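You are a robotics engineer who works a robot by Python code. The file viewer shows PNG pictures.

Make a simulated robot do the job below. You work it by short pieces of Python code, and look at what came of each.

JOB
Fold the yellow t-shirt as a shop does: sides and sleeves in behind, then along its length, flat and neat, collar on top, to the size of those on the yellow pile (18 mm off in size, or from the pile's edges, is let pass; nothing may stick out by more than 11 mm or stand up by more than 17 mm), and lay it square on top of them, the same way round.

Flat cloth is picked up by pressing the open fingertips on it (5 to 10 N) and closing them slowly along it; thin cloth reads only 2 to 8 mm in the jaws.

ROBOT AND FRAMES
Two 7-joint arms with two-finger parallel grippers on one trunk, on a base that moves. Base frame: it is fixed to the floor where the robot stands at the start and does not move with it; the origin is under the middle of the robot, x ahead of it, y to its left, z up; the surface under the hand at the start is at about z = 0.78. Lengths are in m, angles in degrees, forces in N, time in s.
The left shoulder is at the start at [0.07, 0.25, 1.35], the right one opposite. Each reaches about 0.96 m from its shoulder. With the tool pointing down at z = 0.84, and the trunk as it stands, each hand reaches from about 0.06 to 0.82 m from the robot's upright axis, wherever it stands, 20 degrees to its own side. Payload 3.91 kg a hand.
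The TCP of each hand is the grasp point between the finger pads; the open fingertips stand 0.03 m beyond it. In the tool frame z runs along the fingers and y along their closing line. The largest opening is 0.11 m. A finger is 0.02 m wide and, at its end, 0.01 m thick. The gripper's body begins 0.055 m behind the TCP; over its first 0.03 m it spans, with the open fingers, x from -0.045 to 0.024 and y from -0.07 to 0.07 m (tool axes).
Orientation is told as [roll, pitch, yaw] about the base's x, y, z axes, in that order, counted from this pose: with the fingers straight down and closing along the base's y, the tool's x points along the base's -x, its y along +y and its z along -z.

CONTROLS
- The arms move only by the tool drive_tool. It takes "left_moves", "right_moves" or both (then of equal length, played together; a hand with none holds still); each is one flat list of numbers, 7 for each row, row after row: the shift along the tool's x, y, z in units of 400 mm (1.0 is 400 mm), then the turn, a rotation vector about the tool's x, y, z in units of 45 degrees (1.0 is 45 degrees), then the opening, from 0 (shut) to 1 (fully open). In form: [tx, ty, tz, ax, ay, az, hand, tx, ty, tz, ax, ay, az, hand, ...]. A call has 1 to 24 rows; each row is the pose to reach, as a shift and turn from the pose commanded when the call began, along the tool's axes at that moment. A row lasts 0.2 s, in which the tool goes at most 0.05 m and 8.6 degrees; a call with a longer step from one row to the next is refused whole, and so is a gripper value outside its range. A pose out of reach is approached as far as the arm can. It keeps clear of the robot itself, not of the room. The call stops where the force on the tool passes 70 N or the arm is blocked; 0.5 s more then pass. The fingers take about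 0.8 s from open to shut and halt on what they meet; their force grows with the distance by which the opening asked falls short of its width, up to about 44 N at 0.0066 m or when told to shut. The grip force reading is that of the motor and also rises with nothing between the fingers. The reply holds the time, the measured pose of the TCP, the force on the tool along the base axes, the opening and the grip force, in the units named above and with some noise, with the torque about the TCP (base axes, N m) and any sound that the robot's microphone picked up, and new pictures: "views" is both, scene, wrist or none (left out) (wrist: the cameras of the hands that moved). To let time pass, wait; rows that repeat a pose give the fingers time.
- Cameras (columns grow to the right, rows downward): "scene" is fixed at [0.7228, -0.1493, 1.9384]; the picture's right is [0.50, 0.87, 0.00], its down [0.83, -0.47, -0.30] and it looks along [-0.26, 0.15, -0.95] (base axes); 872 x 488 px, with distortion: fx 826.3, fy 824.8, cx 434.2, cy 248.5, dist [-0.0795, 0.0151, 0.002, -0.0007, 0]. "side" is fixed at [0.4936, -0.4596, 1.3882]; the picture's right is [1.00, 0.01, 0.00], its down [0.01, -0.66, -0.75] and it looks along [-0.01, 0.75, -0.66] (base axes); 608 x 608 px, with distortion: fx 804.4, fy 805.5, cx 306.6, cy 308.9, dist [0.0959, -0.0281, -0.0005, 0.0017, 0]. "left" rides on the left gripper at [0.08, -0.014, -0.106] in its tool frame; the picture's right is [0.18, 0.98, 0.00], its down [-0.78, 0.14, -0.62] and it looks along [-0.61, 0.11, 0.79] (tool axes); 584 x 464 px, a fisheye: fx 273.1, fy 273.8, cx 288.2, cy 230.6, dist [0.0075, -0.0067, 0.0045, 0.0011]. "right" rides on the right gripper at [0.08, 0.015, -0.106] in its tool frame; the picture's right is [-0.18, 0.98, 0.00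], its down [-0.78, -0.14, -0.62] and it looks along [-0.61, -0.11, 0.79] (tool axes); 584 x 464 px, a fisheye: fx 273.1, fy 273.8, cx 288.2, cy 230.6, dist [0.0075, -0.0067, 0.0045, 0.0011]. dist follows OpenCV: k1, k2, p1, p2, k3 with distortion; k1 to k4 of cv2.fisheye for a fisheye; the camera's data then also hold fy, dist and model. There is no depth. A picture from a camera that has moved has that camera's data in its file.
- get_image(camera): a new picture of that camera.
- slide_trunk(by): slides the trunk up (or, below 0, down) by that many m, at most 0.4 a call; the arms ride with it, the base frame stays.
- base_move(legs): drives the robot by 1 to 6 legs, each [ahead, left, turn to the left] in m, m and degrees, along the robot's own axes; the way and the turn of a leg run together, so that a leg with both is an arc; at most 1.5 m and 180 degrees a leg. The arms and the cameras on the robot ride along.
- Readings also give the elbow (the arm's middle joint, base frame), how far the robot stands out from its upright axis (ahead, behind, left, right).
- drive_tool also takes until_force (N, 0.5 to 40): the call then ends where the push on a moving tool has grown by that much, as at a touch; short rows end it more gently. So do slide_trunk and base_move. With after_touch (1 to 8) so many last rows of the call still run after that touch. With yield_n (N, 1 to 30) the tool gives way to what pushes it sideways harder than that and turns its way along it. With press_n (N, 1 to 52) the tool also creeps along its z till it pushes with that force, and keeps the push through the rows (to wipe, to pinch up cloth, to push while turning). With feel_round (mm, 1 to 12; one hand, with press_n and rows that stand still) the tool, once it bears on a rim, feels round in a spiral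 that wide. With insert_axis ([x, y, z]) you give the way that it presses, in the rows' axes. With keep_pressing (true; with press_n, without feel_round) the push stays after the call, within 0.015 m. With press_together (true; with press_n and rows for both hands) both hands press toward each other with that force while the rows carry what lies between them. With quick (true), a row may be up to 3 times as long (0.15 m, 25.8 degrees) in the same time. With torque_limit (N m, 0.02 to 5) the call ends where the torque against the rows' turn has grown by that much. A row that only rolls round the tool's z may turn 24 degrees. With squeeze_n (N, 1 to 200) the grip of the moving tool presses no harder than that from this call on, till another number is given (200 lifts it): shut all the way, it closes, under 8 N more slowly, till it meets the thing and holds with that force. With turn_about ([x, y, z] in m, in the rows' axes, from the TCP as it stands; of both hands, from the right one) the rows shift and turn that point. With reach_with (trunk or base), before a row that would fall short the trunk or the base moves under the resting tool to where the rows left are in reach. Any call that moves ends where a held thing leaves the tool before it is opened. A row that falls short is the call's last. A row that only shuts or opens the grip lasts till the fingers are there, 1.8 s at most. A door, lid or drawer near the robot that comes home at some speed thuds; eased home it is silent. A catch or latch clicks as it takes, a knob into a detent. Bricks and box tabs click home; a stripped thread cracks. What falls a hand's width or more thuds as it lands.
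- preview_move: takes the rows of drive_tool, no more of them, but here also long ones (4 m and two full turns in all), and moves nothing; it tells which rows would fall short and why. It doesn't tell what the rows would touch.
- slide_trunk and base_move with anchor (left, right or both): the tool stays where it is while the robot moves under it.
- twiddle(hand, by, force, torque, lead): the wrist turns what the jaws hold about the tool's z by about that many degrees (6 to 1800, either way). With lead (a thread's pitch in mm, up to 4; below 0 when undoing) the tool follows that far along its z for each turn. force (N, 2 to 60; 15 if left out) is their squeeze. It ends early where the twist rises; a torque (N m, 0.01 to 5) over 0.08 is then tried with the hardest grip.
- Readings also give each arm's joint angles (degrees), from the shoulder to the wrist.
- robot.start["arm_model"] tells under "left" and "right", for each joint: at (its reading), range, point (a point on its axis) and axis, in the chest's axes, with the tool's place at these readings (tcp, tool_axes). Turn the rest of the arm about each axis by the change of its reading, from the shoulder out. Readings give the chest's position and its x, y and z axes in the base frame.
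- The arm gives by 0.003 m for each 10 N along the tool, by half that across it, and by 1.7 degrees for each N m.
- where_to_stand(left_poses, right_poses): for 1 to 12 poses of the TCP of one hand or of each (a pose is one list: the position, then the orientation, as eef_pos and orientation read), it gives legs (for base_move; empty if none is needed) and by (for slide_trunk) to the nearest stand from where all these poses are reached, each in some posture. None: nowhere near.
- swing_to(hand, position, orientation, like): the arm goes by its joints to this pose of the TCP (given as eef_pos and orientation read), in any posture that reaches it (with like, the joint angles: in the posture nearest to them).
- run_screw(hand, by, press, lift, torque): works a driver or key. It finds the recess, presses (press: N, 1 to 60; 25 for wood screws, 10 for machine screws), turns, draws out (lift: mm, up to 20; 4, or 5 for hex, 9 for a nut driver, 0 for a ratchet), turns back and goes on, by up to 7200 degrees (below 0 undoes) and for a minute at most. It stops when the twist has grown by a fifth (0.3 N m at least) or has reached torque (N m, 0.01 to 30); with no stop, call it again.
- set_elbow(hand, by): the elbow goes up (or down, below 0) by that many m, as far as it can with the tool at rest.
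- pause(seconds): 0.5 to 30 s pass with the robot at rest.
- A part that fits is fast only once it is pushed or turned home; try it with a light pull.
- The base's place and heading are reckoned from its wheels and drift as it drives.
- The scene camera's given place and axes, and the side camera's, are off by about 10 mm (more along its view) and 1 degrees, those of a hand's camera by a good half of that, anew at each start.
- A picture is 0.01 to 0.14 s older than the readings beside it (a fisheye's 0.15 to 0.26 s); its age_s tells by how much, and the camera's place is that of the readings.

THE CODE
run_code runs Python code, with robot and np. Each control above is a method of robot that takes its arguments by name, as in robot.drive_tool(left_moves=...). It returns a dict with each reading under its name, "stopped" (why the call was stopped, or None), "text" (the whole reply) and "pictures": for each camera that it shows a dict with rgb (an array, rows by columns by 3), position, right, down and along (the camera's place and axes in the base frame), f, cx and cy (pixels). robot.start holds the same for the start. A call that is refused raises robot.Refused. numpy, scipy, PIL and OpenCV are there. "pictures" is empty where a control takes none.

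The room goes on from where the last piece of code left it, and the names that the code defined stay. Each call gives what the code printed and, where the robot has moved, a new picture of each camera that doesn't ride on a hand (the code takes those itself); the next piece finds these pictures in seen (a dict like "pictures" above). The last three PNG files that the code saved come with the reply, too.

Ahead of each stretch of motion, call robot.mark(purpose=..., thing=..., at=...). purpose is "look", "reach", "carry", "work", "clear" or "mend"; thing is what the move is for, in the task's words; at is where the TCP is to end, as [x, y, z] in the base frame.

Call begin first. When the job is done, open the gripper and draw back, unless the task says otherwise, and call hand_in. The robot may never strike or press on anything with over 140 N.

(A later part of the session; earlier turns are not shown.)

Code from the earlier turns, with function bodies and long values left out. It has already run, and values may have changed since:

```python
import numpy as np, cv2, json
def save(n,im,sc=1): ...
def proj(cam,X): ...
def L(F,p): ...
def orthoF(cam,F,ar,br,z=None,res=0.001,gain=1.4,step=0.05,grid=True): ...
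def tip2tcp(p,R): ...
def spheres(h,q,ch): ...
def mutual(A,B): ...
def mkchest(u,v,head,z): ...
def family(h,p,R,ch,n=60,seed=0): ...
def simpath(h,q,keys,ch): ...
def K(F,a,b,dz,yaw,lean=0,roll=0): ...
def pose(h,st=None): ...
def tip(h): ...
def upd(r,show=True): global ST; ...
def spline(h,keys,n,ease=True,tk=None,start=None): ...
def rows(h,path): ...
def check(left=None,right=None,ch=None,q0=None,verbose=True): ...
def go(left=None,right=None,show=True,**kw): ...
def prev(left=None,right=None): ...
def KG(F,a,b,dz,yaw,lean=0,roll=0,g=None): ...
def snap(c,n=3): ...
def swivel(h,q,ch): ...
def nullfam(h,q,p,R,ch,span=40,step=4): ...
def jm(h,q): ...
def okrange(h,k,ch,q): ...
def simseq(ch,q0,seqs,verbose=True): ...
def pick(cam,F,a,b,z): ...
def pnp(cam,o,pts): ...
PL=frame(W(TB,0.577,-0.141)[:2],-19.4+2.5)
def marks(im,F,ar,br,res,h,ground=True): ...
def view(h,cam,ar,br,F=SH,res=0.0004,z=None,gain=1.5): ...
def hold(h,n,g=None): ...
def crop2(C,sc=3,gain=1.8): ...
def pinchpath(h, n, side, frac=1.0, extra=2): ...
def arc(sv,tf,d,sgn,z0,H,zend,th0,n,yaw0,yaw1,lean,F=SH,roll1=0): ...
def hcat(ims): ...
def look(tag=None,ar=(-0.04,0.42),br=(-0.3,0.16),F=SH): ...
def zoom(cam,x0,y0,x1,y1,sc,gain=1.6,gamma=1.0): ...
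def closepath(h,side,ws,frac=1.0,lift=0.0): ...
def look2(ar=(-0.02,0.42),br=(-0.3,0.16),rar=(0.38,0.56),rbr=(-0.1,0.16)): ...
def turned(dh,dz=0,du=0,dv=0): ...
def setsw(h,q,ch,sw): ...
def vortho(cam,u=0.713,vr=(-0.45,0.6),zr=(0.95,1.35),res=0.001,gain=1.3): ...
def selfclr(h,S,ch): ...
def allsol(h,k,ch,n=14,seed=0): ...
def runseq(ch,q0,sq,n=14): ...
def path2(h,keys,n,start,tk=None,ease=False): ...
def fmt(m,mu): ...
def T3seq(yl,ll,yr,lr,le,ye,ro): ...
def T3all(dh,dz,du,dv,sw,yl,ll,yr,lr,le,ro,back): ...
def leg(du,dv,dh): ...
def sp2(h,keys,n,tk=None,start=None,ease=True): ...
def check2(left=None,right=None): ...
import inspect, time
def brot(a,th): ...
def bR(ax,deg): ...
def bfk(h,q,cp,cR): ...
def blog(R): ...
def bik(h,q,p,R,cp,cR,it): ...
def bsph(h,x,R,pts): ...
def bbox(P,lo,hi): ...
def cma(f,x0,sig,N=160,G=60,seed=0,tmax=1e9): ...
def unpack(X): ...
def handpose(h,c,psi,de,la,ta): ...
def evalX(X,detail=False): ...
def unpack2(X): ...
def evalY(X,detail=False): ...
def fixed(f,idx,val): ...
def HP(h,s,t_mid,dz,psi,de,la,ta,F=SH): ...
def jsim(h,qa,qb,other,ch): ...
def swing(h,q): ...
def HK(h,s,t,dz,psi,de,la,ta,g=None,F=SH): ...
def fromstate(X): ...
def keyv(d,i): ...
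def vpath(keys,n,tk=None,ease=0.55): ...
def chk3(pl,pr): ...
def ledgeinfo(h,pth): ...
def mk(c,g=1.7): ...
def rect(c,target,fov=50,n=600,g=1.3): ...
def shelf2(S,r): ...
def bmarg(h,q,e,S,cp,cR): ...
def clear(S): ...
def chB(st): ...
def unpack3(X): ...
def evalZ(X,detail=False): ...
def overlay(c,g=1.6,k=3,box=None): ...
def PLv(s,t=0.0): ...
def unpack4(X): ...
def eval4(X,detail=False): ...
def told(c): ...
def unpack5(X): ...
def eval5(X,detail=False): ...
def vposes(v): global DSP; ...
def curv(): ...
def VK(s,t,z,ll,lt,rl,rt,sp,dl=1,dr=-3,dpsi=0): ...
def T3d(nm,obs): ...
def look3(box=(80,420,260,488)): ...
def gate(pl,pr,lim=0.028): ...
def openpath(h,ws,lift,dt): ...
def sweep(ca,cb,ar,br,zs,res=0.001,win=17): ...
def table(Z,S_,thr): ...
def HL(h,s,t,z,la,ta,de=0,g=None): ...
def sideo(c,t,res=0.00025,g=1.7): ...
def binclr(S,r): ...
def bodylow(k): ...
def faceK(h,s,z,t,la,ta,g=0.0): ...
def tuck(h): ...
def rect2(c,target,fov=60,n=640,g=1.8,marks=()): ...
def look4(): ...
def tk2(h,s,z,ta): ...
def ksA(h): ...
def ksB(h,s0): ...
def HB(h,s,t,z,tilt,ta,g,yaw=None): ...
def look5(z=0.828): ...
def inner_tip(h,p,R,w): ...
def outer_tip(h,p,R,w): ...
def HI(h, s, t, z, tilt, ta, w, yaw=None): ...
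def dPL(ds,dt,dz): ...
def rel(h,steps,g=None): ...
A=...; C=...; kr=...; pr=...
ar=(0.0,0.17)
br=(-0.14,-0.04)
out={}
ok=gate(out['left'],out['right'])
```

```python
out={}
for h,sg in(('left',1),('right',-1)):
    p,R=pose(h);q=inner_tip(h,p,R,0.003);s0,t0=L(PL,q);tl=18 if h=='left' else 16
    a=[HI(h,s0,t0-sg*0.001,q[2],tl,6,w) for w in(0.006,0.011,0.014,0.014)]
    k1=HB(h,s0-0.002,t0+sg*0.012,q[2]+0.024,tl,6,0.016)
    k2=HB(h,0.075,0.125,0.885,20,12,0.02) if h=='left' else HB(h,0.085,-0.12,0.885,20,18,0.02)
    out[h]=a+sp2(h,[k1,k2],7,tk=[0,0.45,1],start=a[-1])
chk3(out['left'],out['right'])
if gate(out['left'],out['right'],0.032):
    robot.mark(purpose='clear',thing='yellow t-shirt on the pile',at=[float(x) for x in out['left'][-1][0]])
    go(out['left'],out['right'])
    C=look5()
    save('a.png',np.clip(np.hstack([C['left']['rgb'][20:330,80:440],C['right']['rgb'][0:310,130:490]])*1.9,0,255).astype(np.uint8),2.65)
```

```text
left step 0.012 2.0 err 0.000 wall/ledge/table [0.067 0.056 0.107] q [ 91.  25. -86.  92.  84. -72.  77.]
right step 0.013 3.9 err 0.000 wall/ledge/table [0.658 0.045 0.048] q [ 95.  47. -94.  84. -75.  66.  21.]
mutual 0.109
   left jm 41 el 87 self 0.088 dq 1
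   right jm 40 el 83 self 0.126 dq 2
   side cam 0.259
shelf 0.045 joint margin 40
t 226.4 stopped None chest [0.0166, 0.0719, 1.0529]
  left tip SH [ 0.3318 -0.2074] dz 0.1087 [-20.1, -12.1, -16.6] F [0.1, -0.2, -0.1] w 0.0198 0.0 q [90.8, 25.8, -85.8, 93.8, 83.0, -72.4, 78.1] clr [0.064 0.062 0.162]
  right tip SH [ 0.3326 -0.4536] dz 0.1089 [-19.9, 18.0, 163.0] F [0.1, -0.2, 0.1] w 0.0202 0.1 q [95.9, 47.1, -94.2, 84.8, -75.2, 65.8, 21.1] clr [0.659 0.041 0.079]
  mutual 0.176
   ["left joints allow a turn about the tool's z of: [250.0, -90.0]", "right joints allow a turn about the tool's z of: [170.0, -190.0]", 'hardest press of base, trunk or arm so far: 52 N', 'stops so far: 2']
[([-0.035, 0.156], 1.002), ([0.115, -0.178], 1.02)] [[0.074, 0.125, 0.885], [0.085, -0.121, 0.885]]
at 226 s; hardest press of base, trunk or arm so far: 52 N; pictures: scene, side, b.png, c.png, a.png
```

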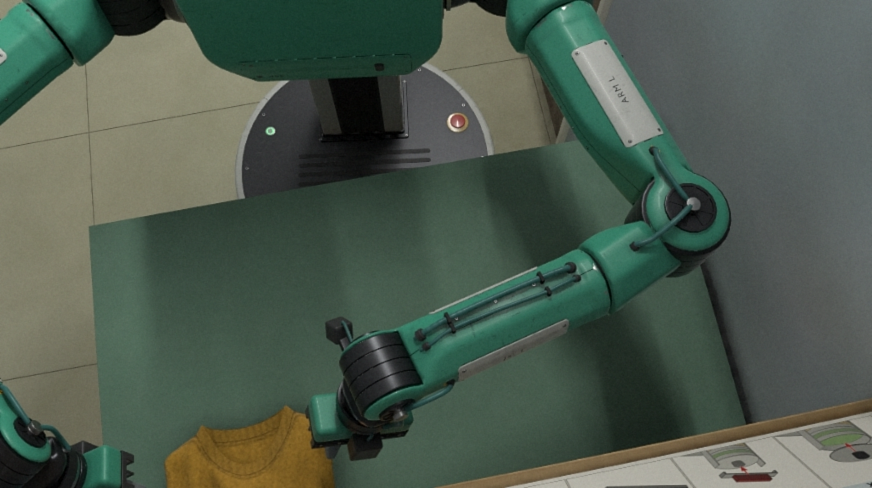

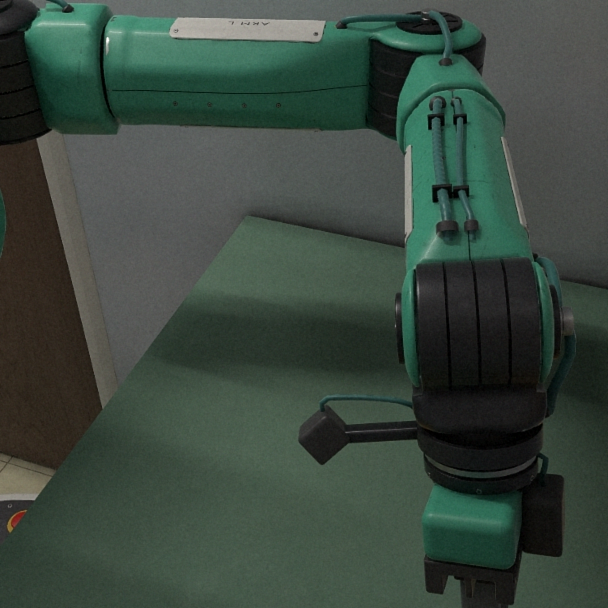

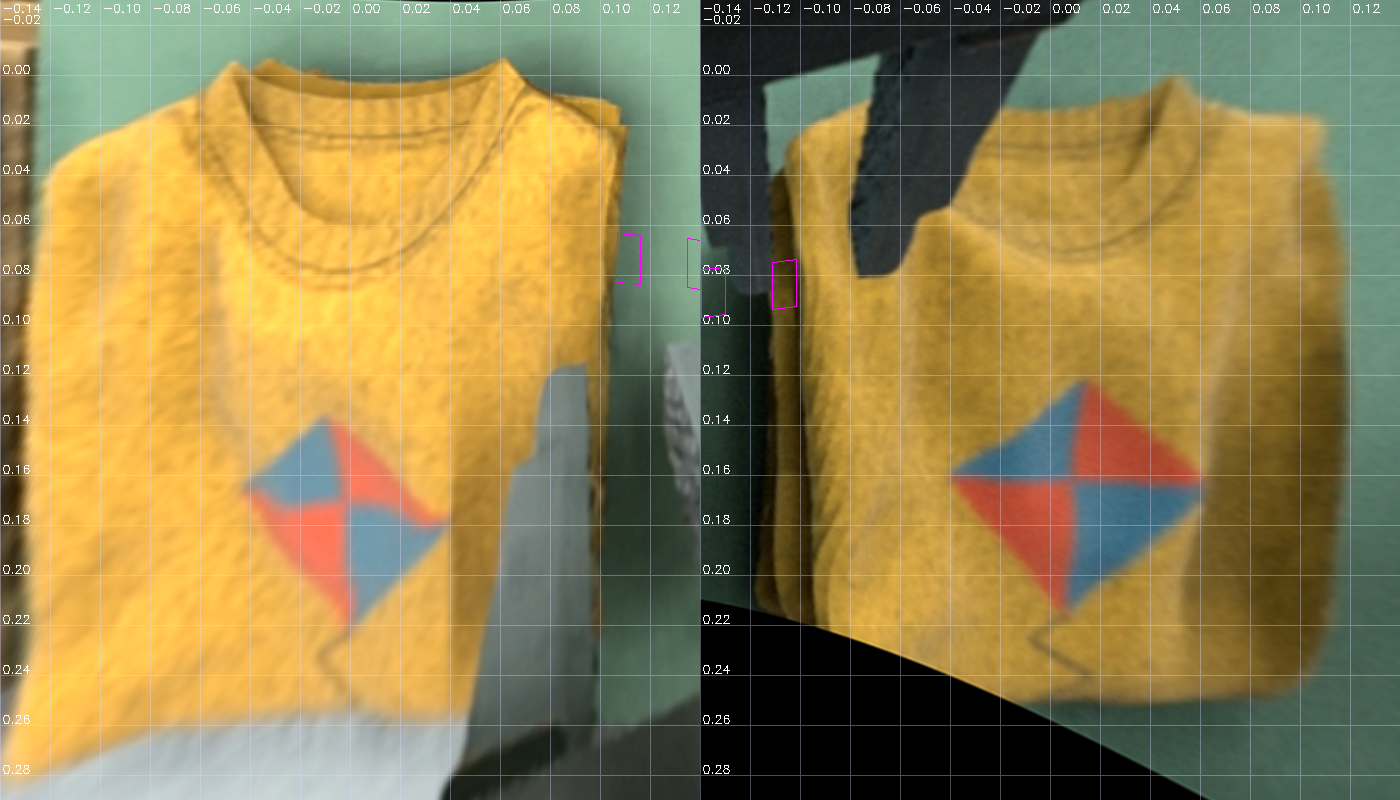

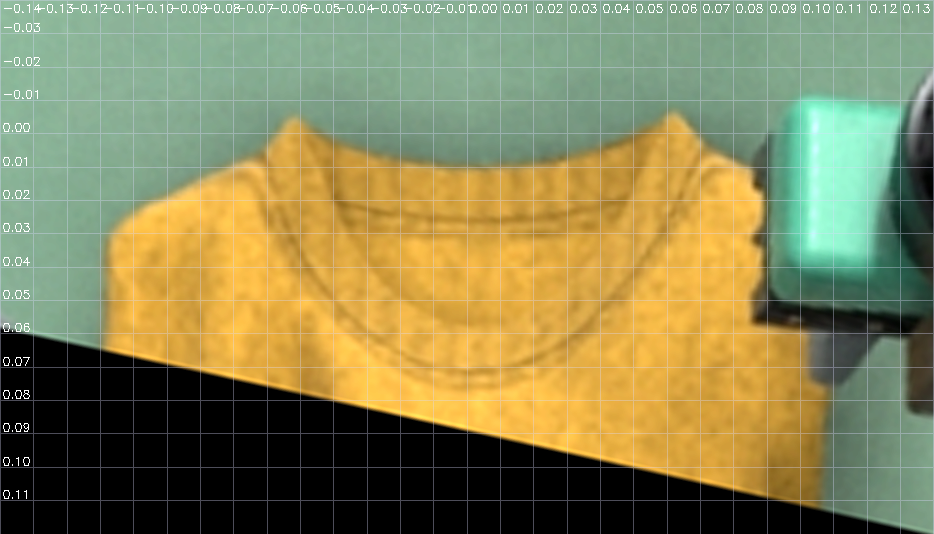

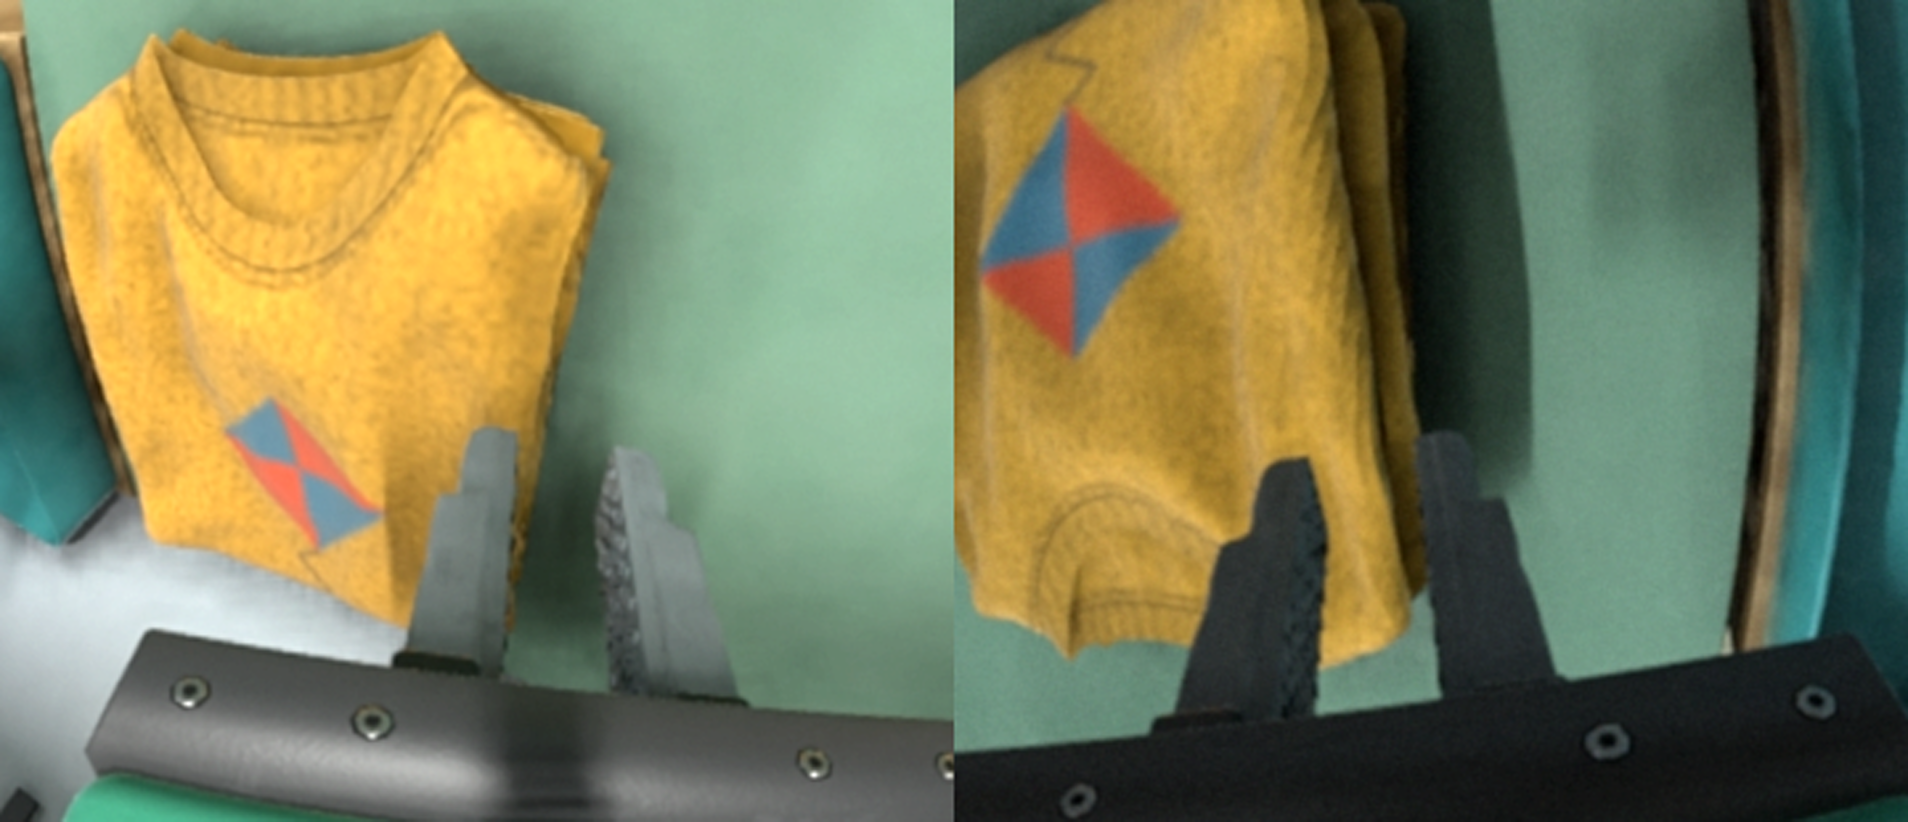

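```python
C={c:snap(c,10) for c in('left','right')}
CF=C
save('a.png',np.clip(C['left']['rgb'][20:280,90:330]*1.9,0,255).astype(np.uint8),4)
save('b.png',np.clip(C['right']['rgb'][0:260,90:330]*2.3,0,255).astype(np.uint8),4)
```

```text
at 226 s; hardest press of base, trunk or arm so far: 52 N; pictures: a.png, b.png
```

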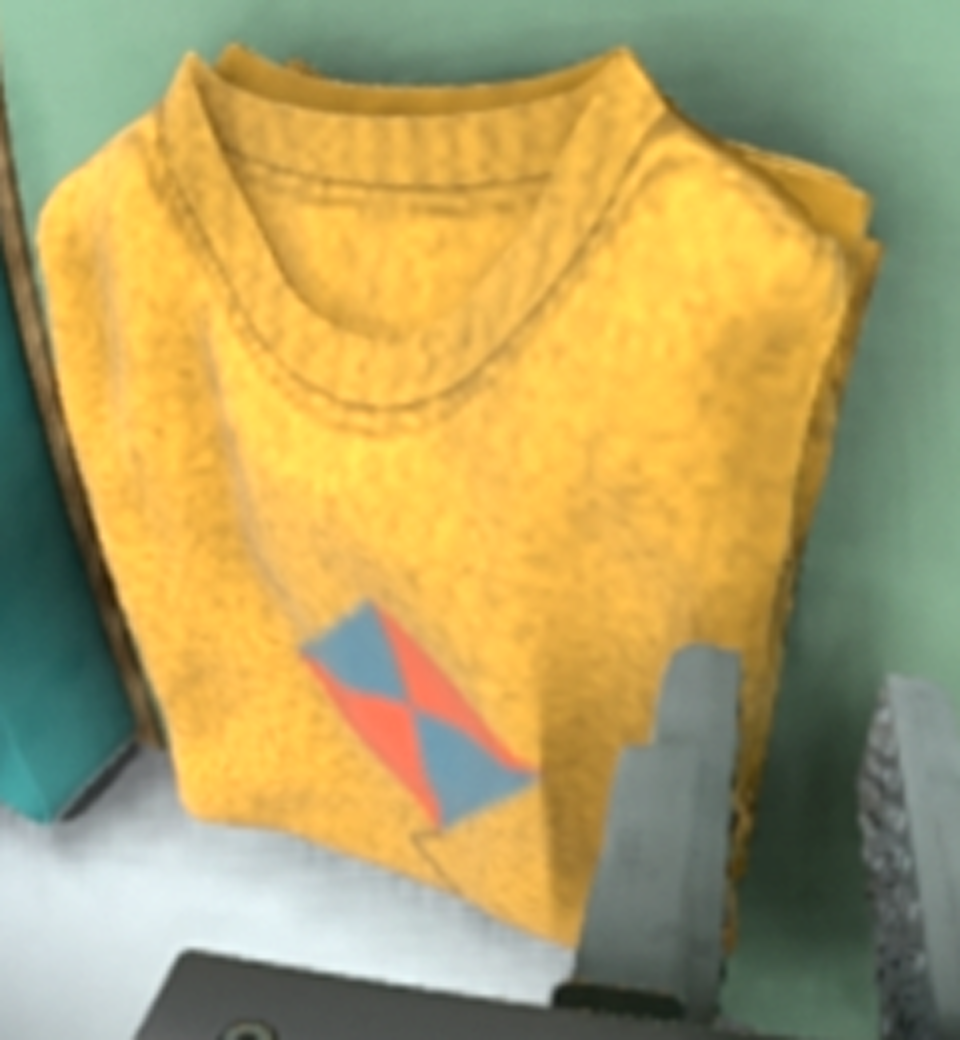

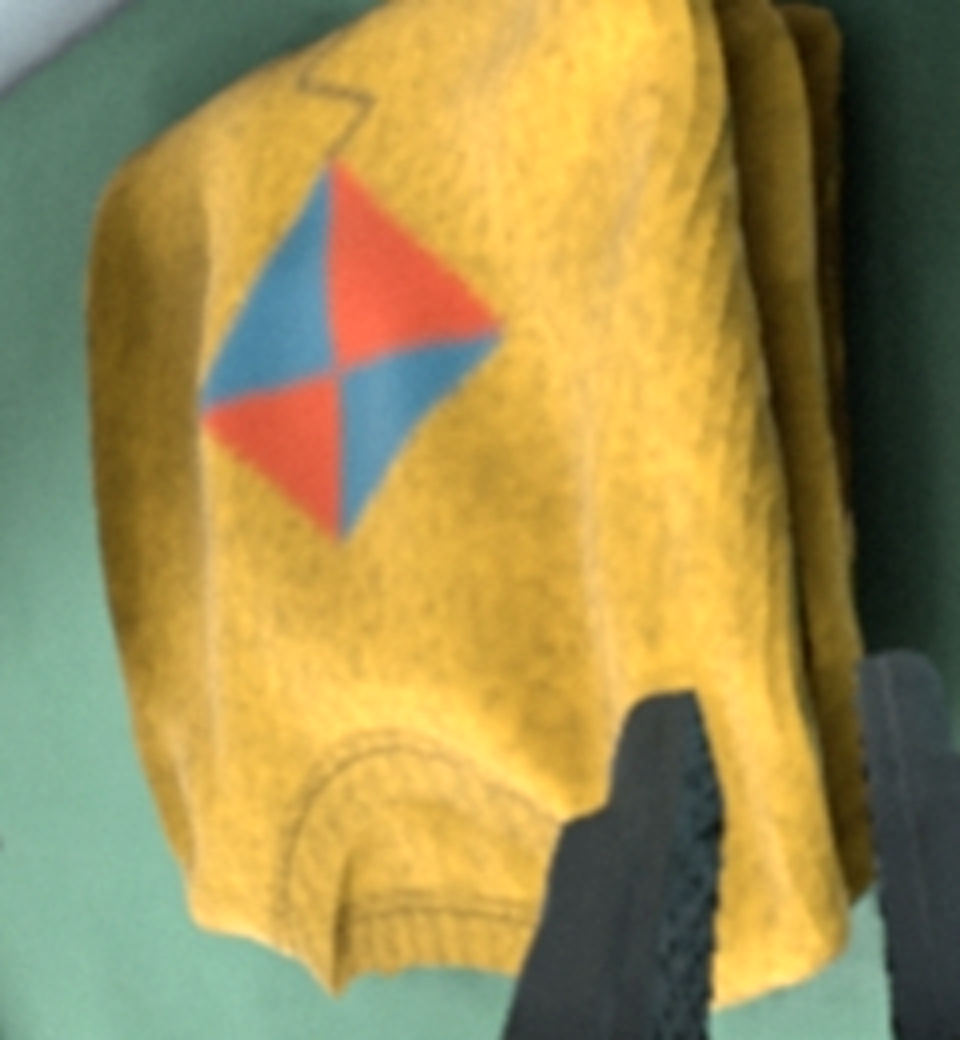

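```python
fl=lambda x,y:(90+(x+0.5)/4-0.5,20+(y+0.5)/4-0.5)
fr_=lambda x,y:(90+(x+0.5)/4-0.5,(y+0.5)/4-0.5)
F_={'top':((370,598),(343,545)),'right':((301,651),(505,332)),'left':((539,776),(200,410)),'bot':((444,830),(334,154)),'ctr':((415,708),(338,372)),'tail':((414,835),(373,100)),'collarL':((626,46),(335,997))}
for k,(a,b) in F_.items(): T3d(k,[(C['left'],fl(*a)),(C['right'],fr_(*b))])
from scipy.ndimage import gaussian_filter as gf
def hp(c):
    g=np.log(c['rgb'][...,:2].astype(np.float32).mean(-1)+5);return (gf(g,0.6)-gf(g,2.5)).astype(np.float32)
def sweep(ca,cb,ar=(-0.01,0.26),br=(-0.115,0.115),res=0.001,zs=np.arange(0.815,0.865,0.001),offs=np.arange(-0.006,0.0061,0.001),sig=6):
    A_,B_=np.meshgrid(np.arange(*ar,res),np.arange(*br,res),indexing='ij');ha,hb=hp(ca),hp(cb)
    def samp(c,h,z,ds):
        p=PL['o']+(A_+ds)[...,None]*PL['e1']+B_[...,None]*PL['e2'];uv=proj(c,np.concatenate([p,np.full_like(A_,z)[...,None]],-1)).astype(np.float32)
        im=cv2.remap(h,uv[...,0],uv[...,1],cv2.INTER_CUBIC);im=im-cv2.GaussianBlur(im,(0,0),3)
        return im/np.sqrt(cv2.GaussianBlur(im*im,(0,0),3)+1e-6)
    V=np.zeros((len(offs),len(zs),*A_.shape),np.float32)
    for j,z in enumerate(zs):
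        a=samp(ca,ha,z,0);b=samp(cb,hb,z,0)
        for i,o in enumerate(offs):
            V[i,j]=cv2.GaussianBlur(a*np.roll(b,-int(round(o/res)),0),(0,0),sig)
    return V,zs,offs
V,zs,offs=sweep(C['left'],C['right'])
print([(round(o,3),round(float(V[i].max(0).mean()),3)) for i,o in enumerate(offs)])
```

```text
top [0.121 0.002] 0.841 [[-0.3, -1.6], [-1.1, -1.2]]
right [ 0.161 -0.04 ] 0.829 [[-0.2, -1.4], [-1.3, -1.4]]
left [0.163 0.048] 0.84 [[-0.0, -1.3], [-1.0, -0.8]]
bot [0.216 0.004] 0.83 [[0.0, -0.8], [-0.8, -0.6]]
ctr [0.162 0.004] 0.834 [[-0.1, -1.6], [-1.3, -1.2]]
tail [ 0.226 -0.009] 0.83 [[0.0, -0.7], [-0.7, -0.5]]
collarL [-0.006  0.058] 0.82 [[0.2, 0.5], [0.2, 0.3]]
[(np.float64(-0.006), 0.261), (np.float64(-0.005), 0.271), (np.float64(-0.004), 0.289), (np.float64(-0.003), 0.299), (np.float64(-0.002), 0.293), (np.float64(-0.001), 0.275), (np.float64(0.0), 0.262), (np.float64(0.001), 0.263), (np.float64(0.002), 0.26), (np.float64(0.003), 0.259), (np.float64(0.004), 0.259), (np.float64(0.005), 0.257), (np.float64(0.006), 0.255)]
at 226 s; hardest press of base, trunk or arm so far: 52 N; pictures: none, as the robot has not moved
```

```python
def hmap(V,zs,offs,sel,ar=(-0.01,0.26),br=(-0.115,0.115),thr=0.3):
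    U=V[sel].max(0);Z=zs[U.argmax(0)];Sx=U.max(0)
    im=cv2.applyColorMap(np.clip((Z-0.815)/0.05*255,0,255).astype(np.uint8),cv2.COLORMAP_JET)[...,::-1].copy();im[Sx<thr]=40
    im=cv2.resize(im,None,fx=4,fy=4,interpolation=cv2.INTER_NEAREST)
    for i in range(10,Z.shape[0],15):
        for j in range(5,Z.shape[1],12):
            if Sx[i,j]>thr: cv2.putText(im,'%d'%round((Z[i,j]-0.8)*1000),(j*4-8,i*4+4),0,0.45,(0,0,0),1)
    for s in np.arange(0,0.26,0.04): cv2.putText(im,'%.2f'%s,(0,int((s-ar[0])*4000)),0,0.4,(255,255,255),1)
    for t in np.arange(-0.1,0.11,0.04): cv2.putText(im,'%.2f'%t,(int((t-br[0])*4000),12),0,0.4,(255,255,255),1)
    return im,Z,Sx
im,Z,Sx=hmap(V,zs,offs,slice(2,5))
save('a.png',im)
```

```text
at 226 s; hardest press of base, trunk or arm so far: 52 N; pictures: a.png
```

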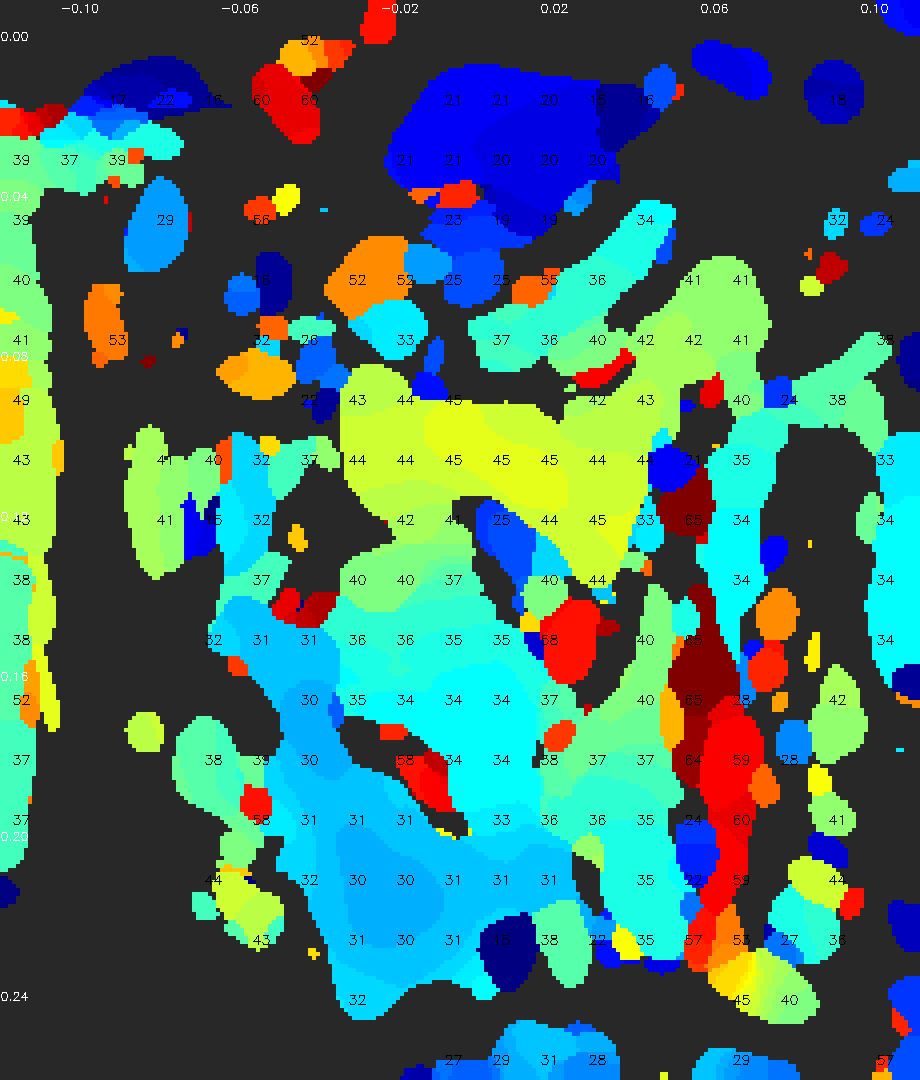

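```python
for ta,tl,z in[(35,10,0.872),(42,10,0.872),(48,10,0.872),(42,0,0.872),(42,18,0.872)]:
    k=HB('right',0.222,-0.088,z,tl,ta,0.012)
    km=HB('right',0.14,-0.105,0.882,(20+tl)/2,(18+ta)/2+5,0.016)
    pr=sp2('right',[km,k],10)
    print(ta,tl,'bodylow',round(bodylow(HB('right',0.222,-0.088,0.824,tl,ta,0.012)),3));check2(None,pr)
```

```text
35 10 bodylow 0.877
right step 0.019 3.6 err 0.000 wall/ledge/table [0.659 0.004 0.074] q [ 94.  32. -97.  69. -92.  51.  25.]
mutual 0.145
   right jm 49 el 68 self 0.110 dq 3
42 10 bodylow 0.865
right step 0.019 4.5 err 0.000 wall/ledge/table [0.659 0.029 0.071] q [  93.   34.  -98.   74. -100.   43.   31.]
mutual 0.144
   right jm 49 el 74 self 0.115 dq 4
48 10 bodylow 0.855
right step 0.019 5.2 err 0.000 wall/ledge/table [0.659 0.038 0.067] q [  92.   37.  -98.   78. -108.   38.   37.]
mutual 0.144
   right jm 49 el 78 self 0.118 dq 5
42 0 bodylow 0.857
right step 0.019 5.0 err 0.000 wall/ledge/table [0.659 0.029 0.076] q [  96.   32. -102.   76. -112.   49.   45.]
mutual 0.128
   right jm 45 el 76 self 0.111 dq 6
42 18 bodylow 0.87
right step 0.019 4.3 err 0.000 wall/ledge/table [0.659 0.03  0.06 ] q [ 90.  36. -93.  71. -88.  42.  17.]
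mutual 0.157
   right jm 51 el 71 self 0.117 dq 4
at 226 s; hardest press of base, trunk or arm so far: 52 N; pictures: none, as the robot has not moved
```

```python
k=HB('right',0.222,-0.088,0.870,14,46,0.004)
km=HB('right',0.14,-0.105,0.882,17,37,0.012)
pr=sp2('right',[km,k],10)
if gate(None,pr,0.03):
    robot.mark(purpose='reach',thing='raised far corner of the folded yellow t-shirt',at=[float(x) for x in k[0]])
    go(None,pr)
    time.sleep(0.6)
    C={c:snap(c,8) for c in('left','right')}
    print(np.round(L(PL,C['right']['position']),3),C['right']['position'][2])
    save('a.png',np.clip(C['right']['rgb'][90:400,60:400]*2.2,0,255).astype(np.uint8),3.3)
    save('b.png',orthoF(C['right'],PL,(0.12,0.29),(-0.14,0.14),z=0.825,res=0.00025,step=0.01,gain=2.2))
    save('c.png',np.clip(C['left']['rgb'][120:280,90:330]*1.8,0,255).astype(np.uint8),5)
```

```text
shelf 0.039 joint margin 51
t 228.8 stopped None chest [0.0169, 0.0721, 1.0518]
  left tip SH [ 0.3317 -0.2072] dz 0.1090 [-20.2, -12.1, -16.6] F [0.1, -0.1, -0.1] w 0.0198 0.0 q [91.2, 25.8, -86.1, 93.8, 83.3, -72.2, 78.2] clr [0.064 0.061 0.163]
  right tip SH [ 0.471 -0.426] dz 0.0938 [-14.2, 45.9, 163.0] F [-0.3, -0.7, -1.0] w 0.0046 0.1 q [91.6, 37.1, -97.2, 76.8, -98.7, 37.4, 28.5] clr [0.658 0.045 0.065]
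  mutual 0.149
   ["right joints allow a turn about the tool's z of: [150.0, -200.0]", 'hardest press of base, trunk or arm so far: 52 N', 'stops so far: 2']
[ 0.181 -0.132] 1.0072915574584256
at 229 s; hardest press of base, trunk or arm so far: 52 N; pictures: scene, side, a.png, b.png, c.png
```

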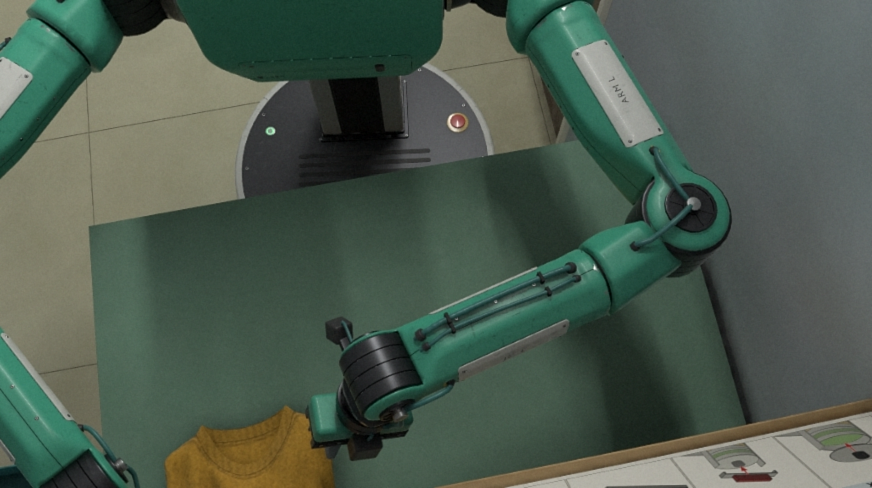

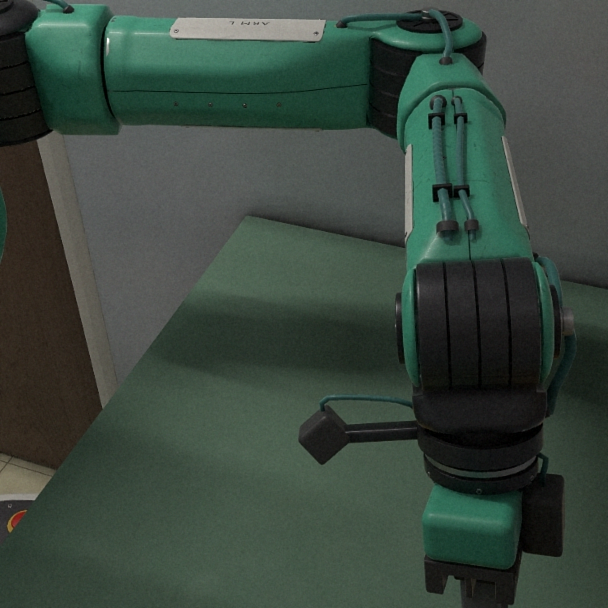

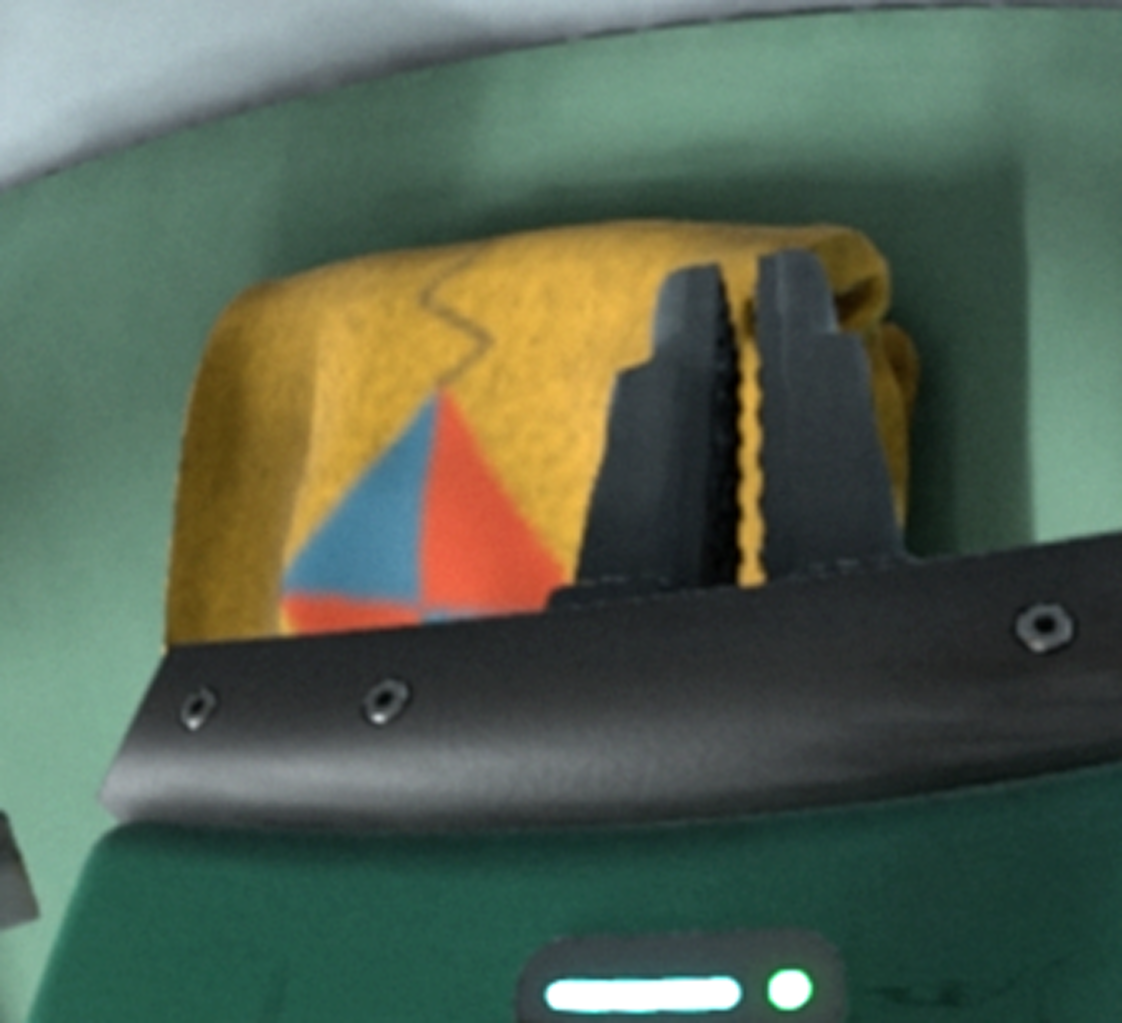

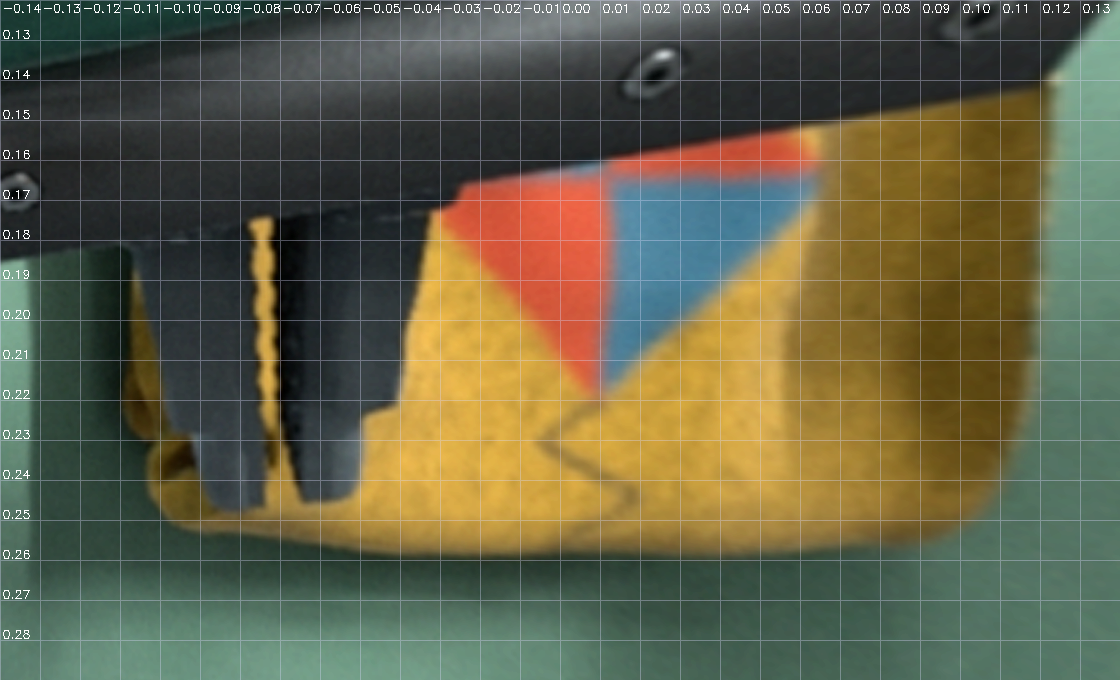

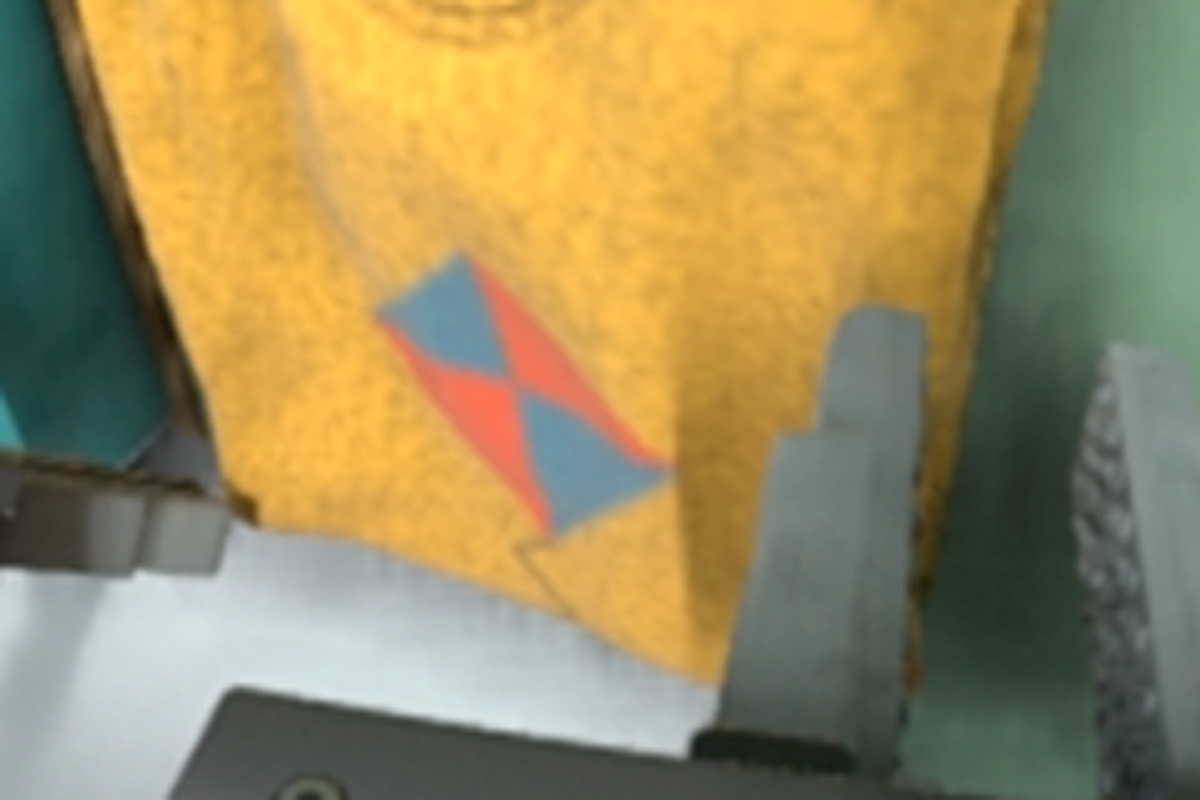

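```python
CN=C
kl=[HI('left',0.076,0.094,0.868,22,9,0.028),HI('left',0.076,0.090,0.850,24,6,0.029),HI('left',0.076,0.090,0.8278,24,6,0.029)]
kr=[HB('right',0.14,-0.102,0.878,18,34,0.018),HI('right',0.077,-0.091,0.858,24,9,0.031),HI('right',0.074,-0.090,0.8285,24,6,0.031)]
pl=sp2('left',kl,19,tk=[0,0.35,0.68,1]);pr=sp2('right',kr,19,tk=[0,0.33,0.68,1])
pl+=[pl[-1]]*2;pr+=[pr[-1]]*2
chk3(pl,pr)
print([np.round([*L(PL,k[0]+0.03*k[1][:,2]),(k[0]+0.03*k[1][:,2])[2]],3).tolist() for k in pr])
if gate(pl,pr,0.03):
    robot.mark(purpose='reach',thing='side edges of the folded yellow t-shirt',at=[float(x) for x in pl[-1][0]])
    go(pl,pr)
    C=look5()
```

```text
left step 0.005 0.7 err 0.000 wall/ledge/table [0.067 0.047 0.093] q [ 84.  23. -86.  87.  86. -67.  73.]
right step 0.013 4.9 err 0.000 wall/ledge/table [0.658 0.039 0.02 ] q [ 91.  42. -96.  76. -67.  71.  17.]
mutual 0.137
   left jm 43 el 87 self 0.089 dq 0
   right jm 44 el 76 self 0.119 dq 4
   side cam 0.278
[[0.214, -0.089, 0.872], [0.204, -0.091, 0.874], [0.192, -0.093, 0.875], [0.179, -0.096, 0.877], [0.165, -0.098, 0.878], [0.152, -0.1, 0.878], [0.139, -0.102, 0.878], [0.125, -0.103, 0.875], [0.11, -0.105, 0.871], [0.096, -0.105, 0.865], [0.085, -0.106, 0.859], [0.079, -0.105, 0.853], [0.077, -0.105, 0.848], [0.076, -0.105, 0.843], [0.076, -0.104, 0.838], [0.075, -0.104, 0.833], [0.075, -0.104, 0.829], [0.075, -0.104, 0.825], [0.075, -0.104, 0.822], [0.075, -0.104, 0.822], [0.075, -0.104, 0.822]]
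shelf 0.039 joint margin 43
t 233.7 stopped None chest [0.0164, 0.0721, 1.0506]
  left tip SH [ 0.3329 -0.2297] dz 0.0457 [-23.8, -5.9, -17.0] F [0.3, 0.1, 1.6] w 0.0275 0.4 q [84.7, 23.6, -86.3, 88.0, 85.6, -66.8, 73.7] clr [0.078 0.063 0.096]
  right tip SH [ 0.3223 -0.437 ] dz 0.0472 [-24.0, 5.9, 163.3] F [0.6, -0.4, 0.9] w 0.0312 0.3 q [90.3, 42.6, -94.3, 77.3, -68.4, 71.8, 18.1] clr [0.658 0.052 0.023]
  mutual 0.155
   ['left_mean force: [0.26, -0.14, 1.08]', 'right_mean force: [0.51, -0.22, 0.93]', "left joints allow a turn about the tool's z of: [240.0, -100.0]", "right joints allow a turn about the tool's z of: [160.0, -190.0]", 'hardest press of base, trunk or arm so far: 52 N', 'stops so far: 2']
[([-0.019, 0.144], 0.947), ([0.132, -0.17], 0.945)] [[0.076, 0.103, 0.821], [0.074, -0.104, 0.823]]
at 234 s; hardest press of base, trunk or arm so far: 52 N; pictures: scene, side, a.png, b.png, c.png
```

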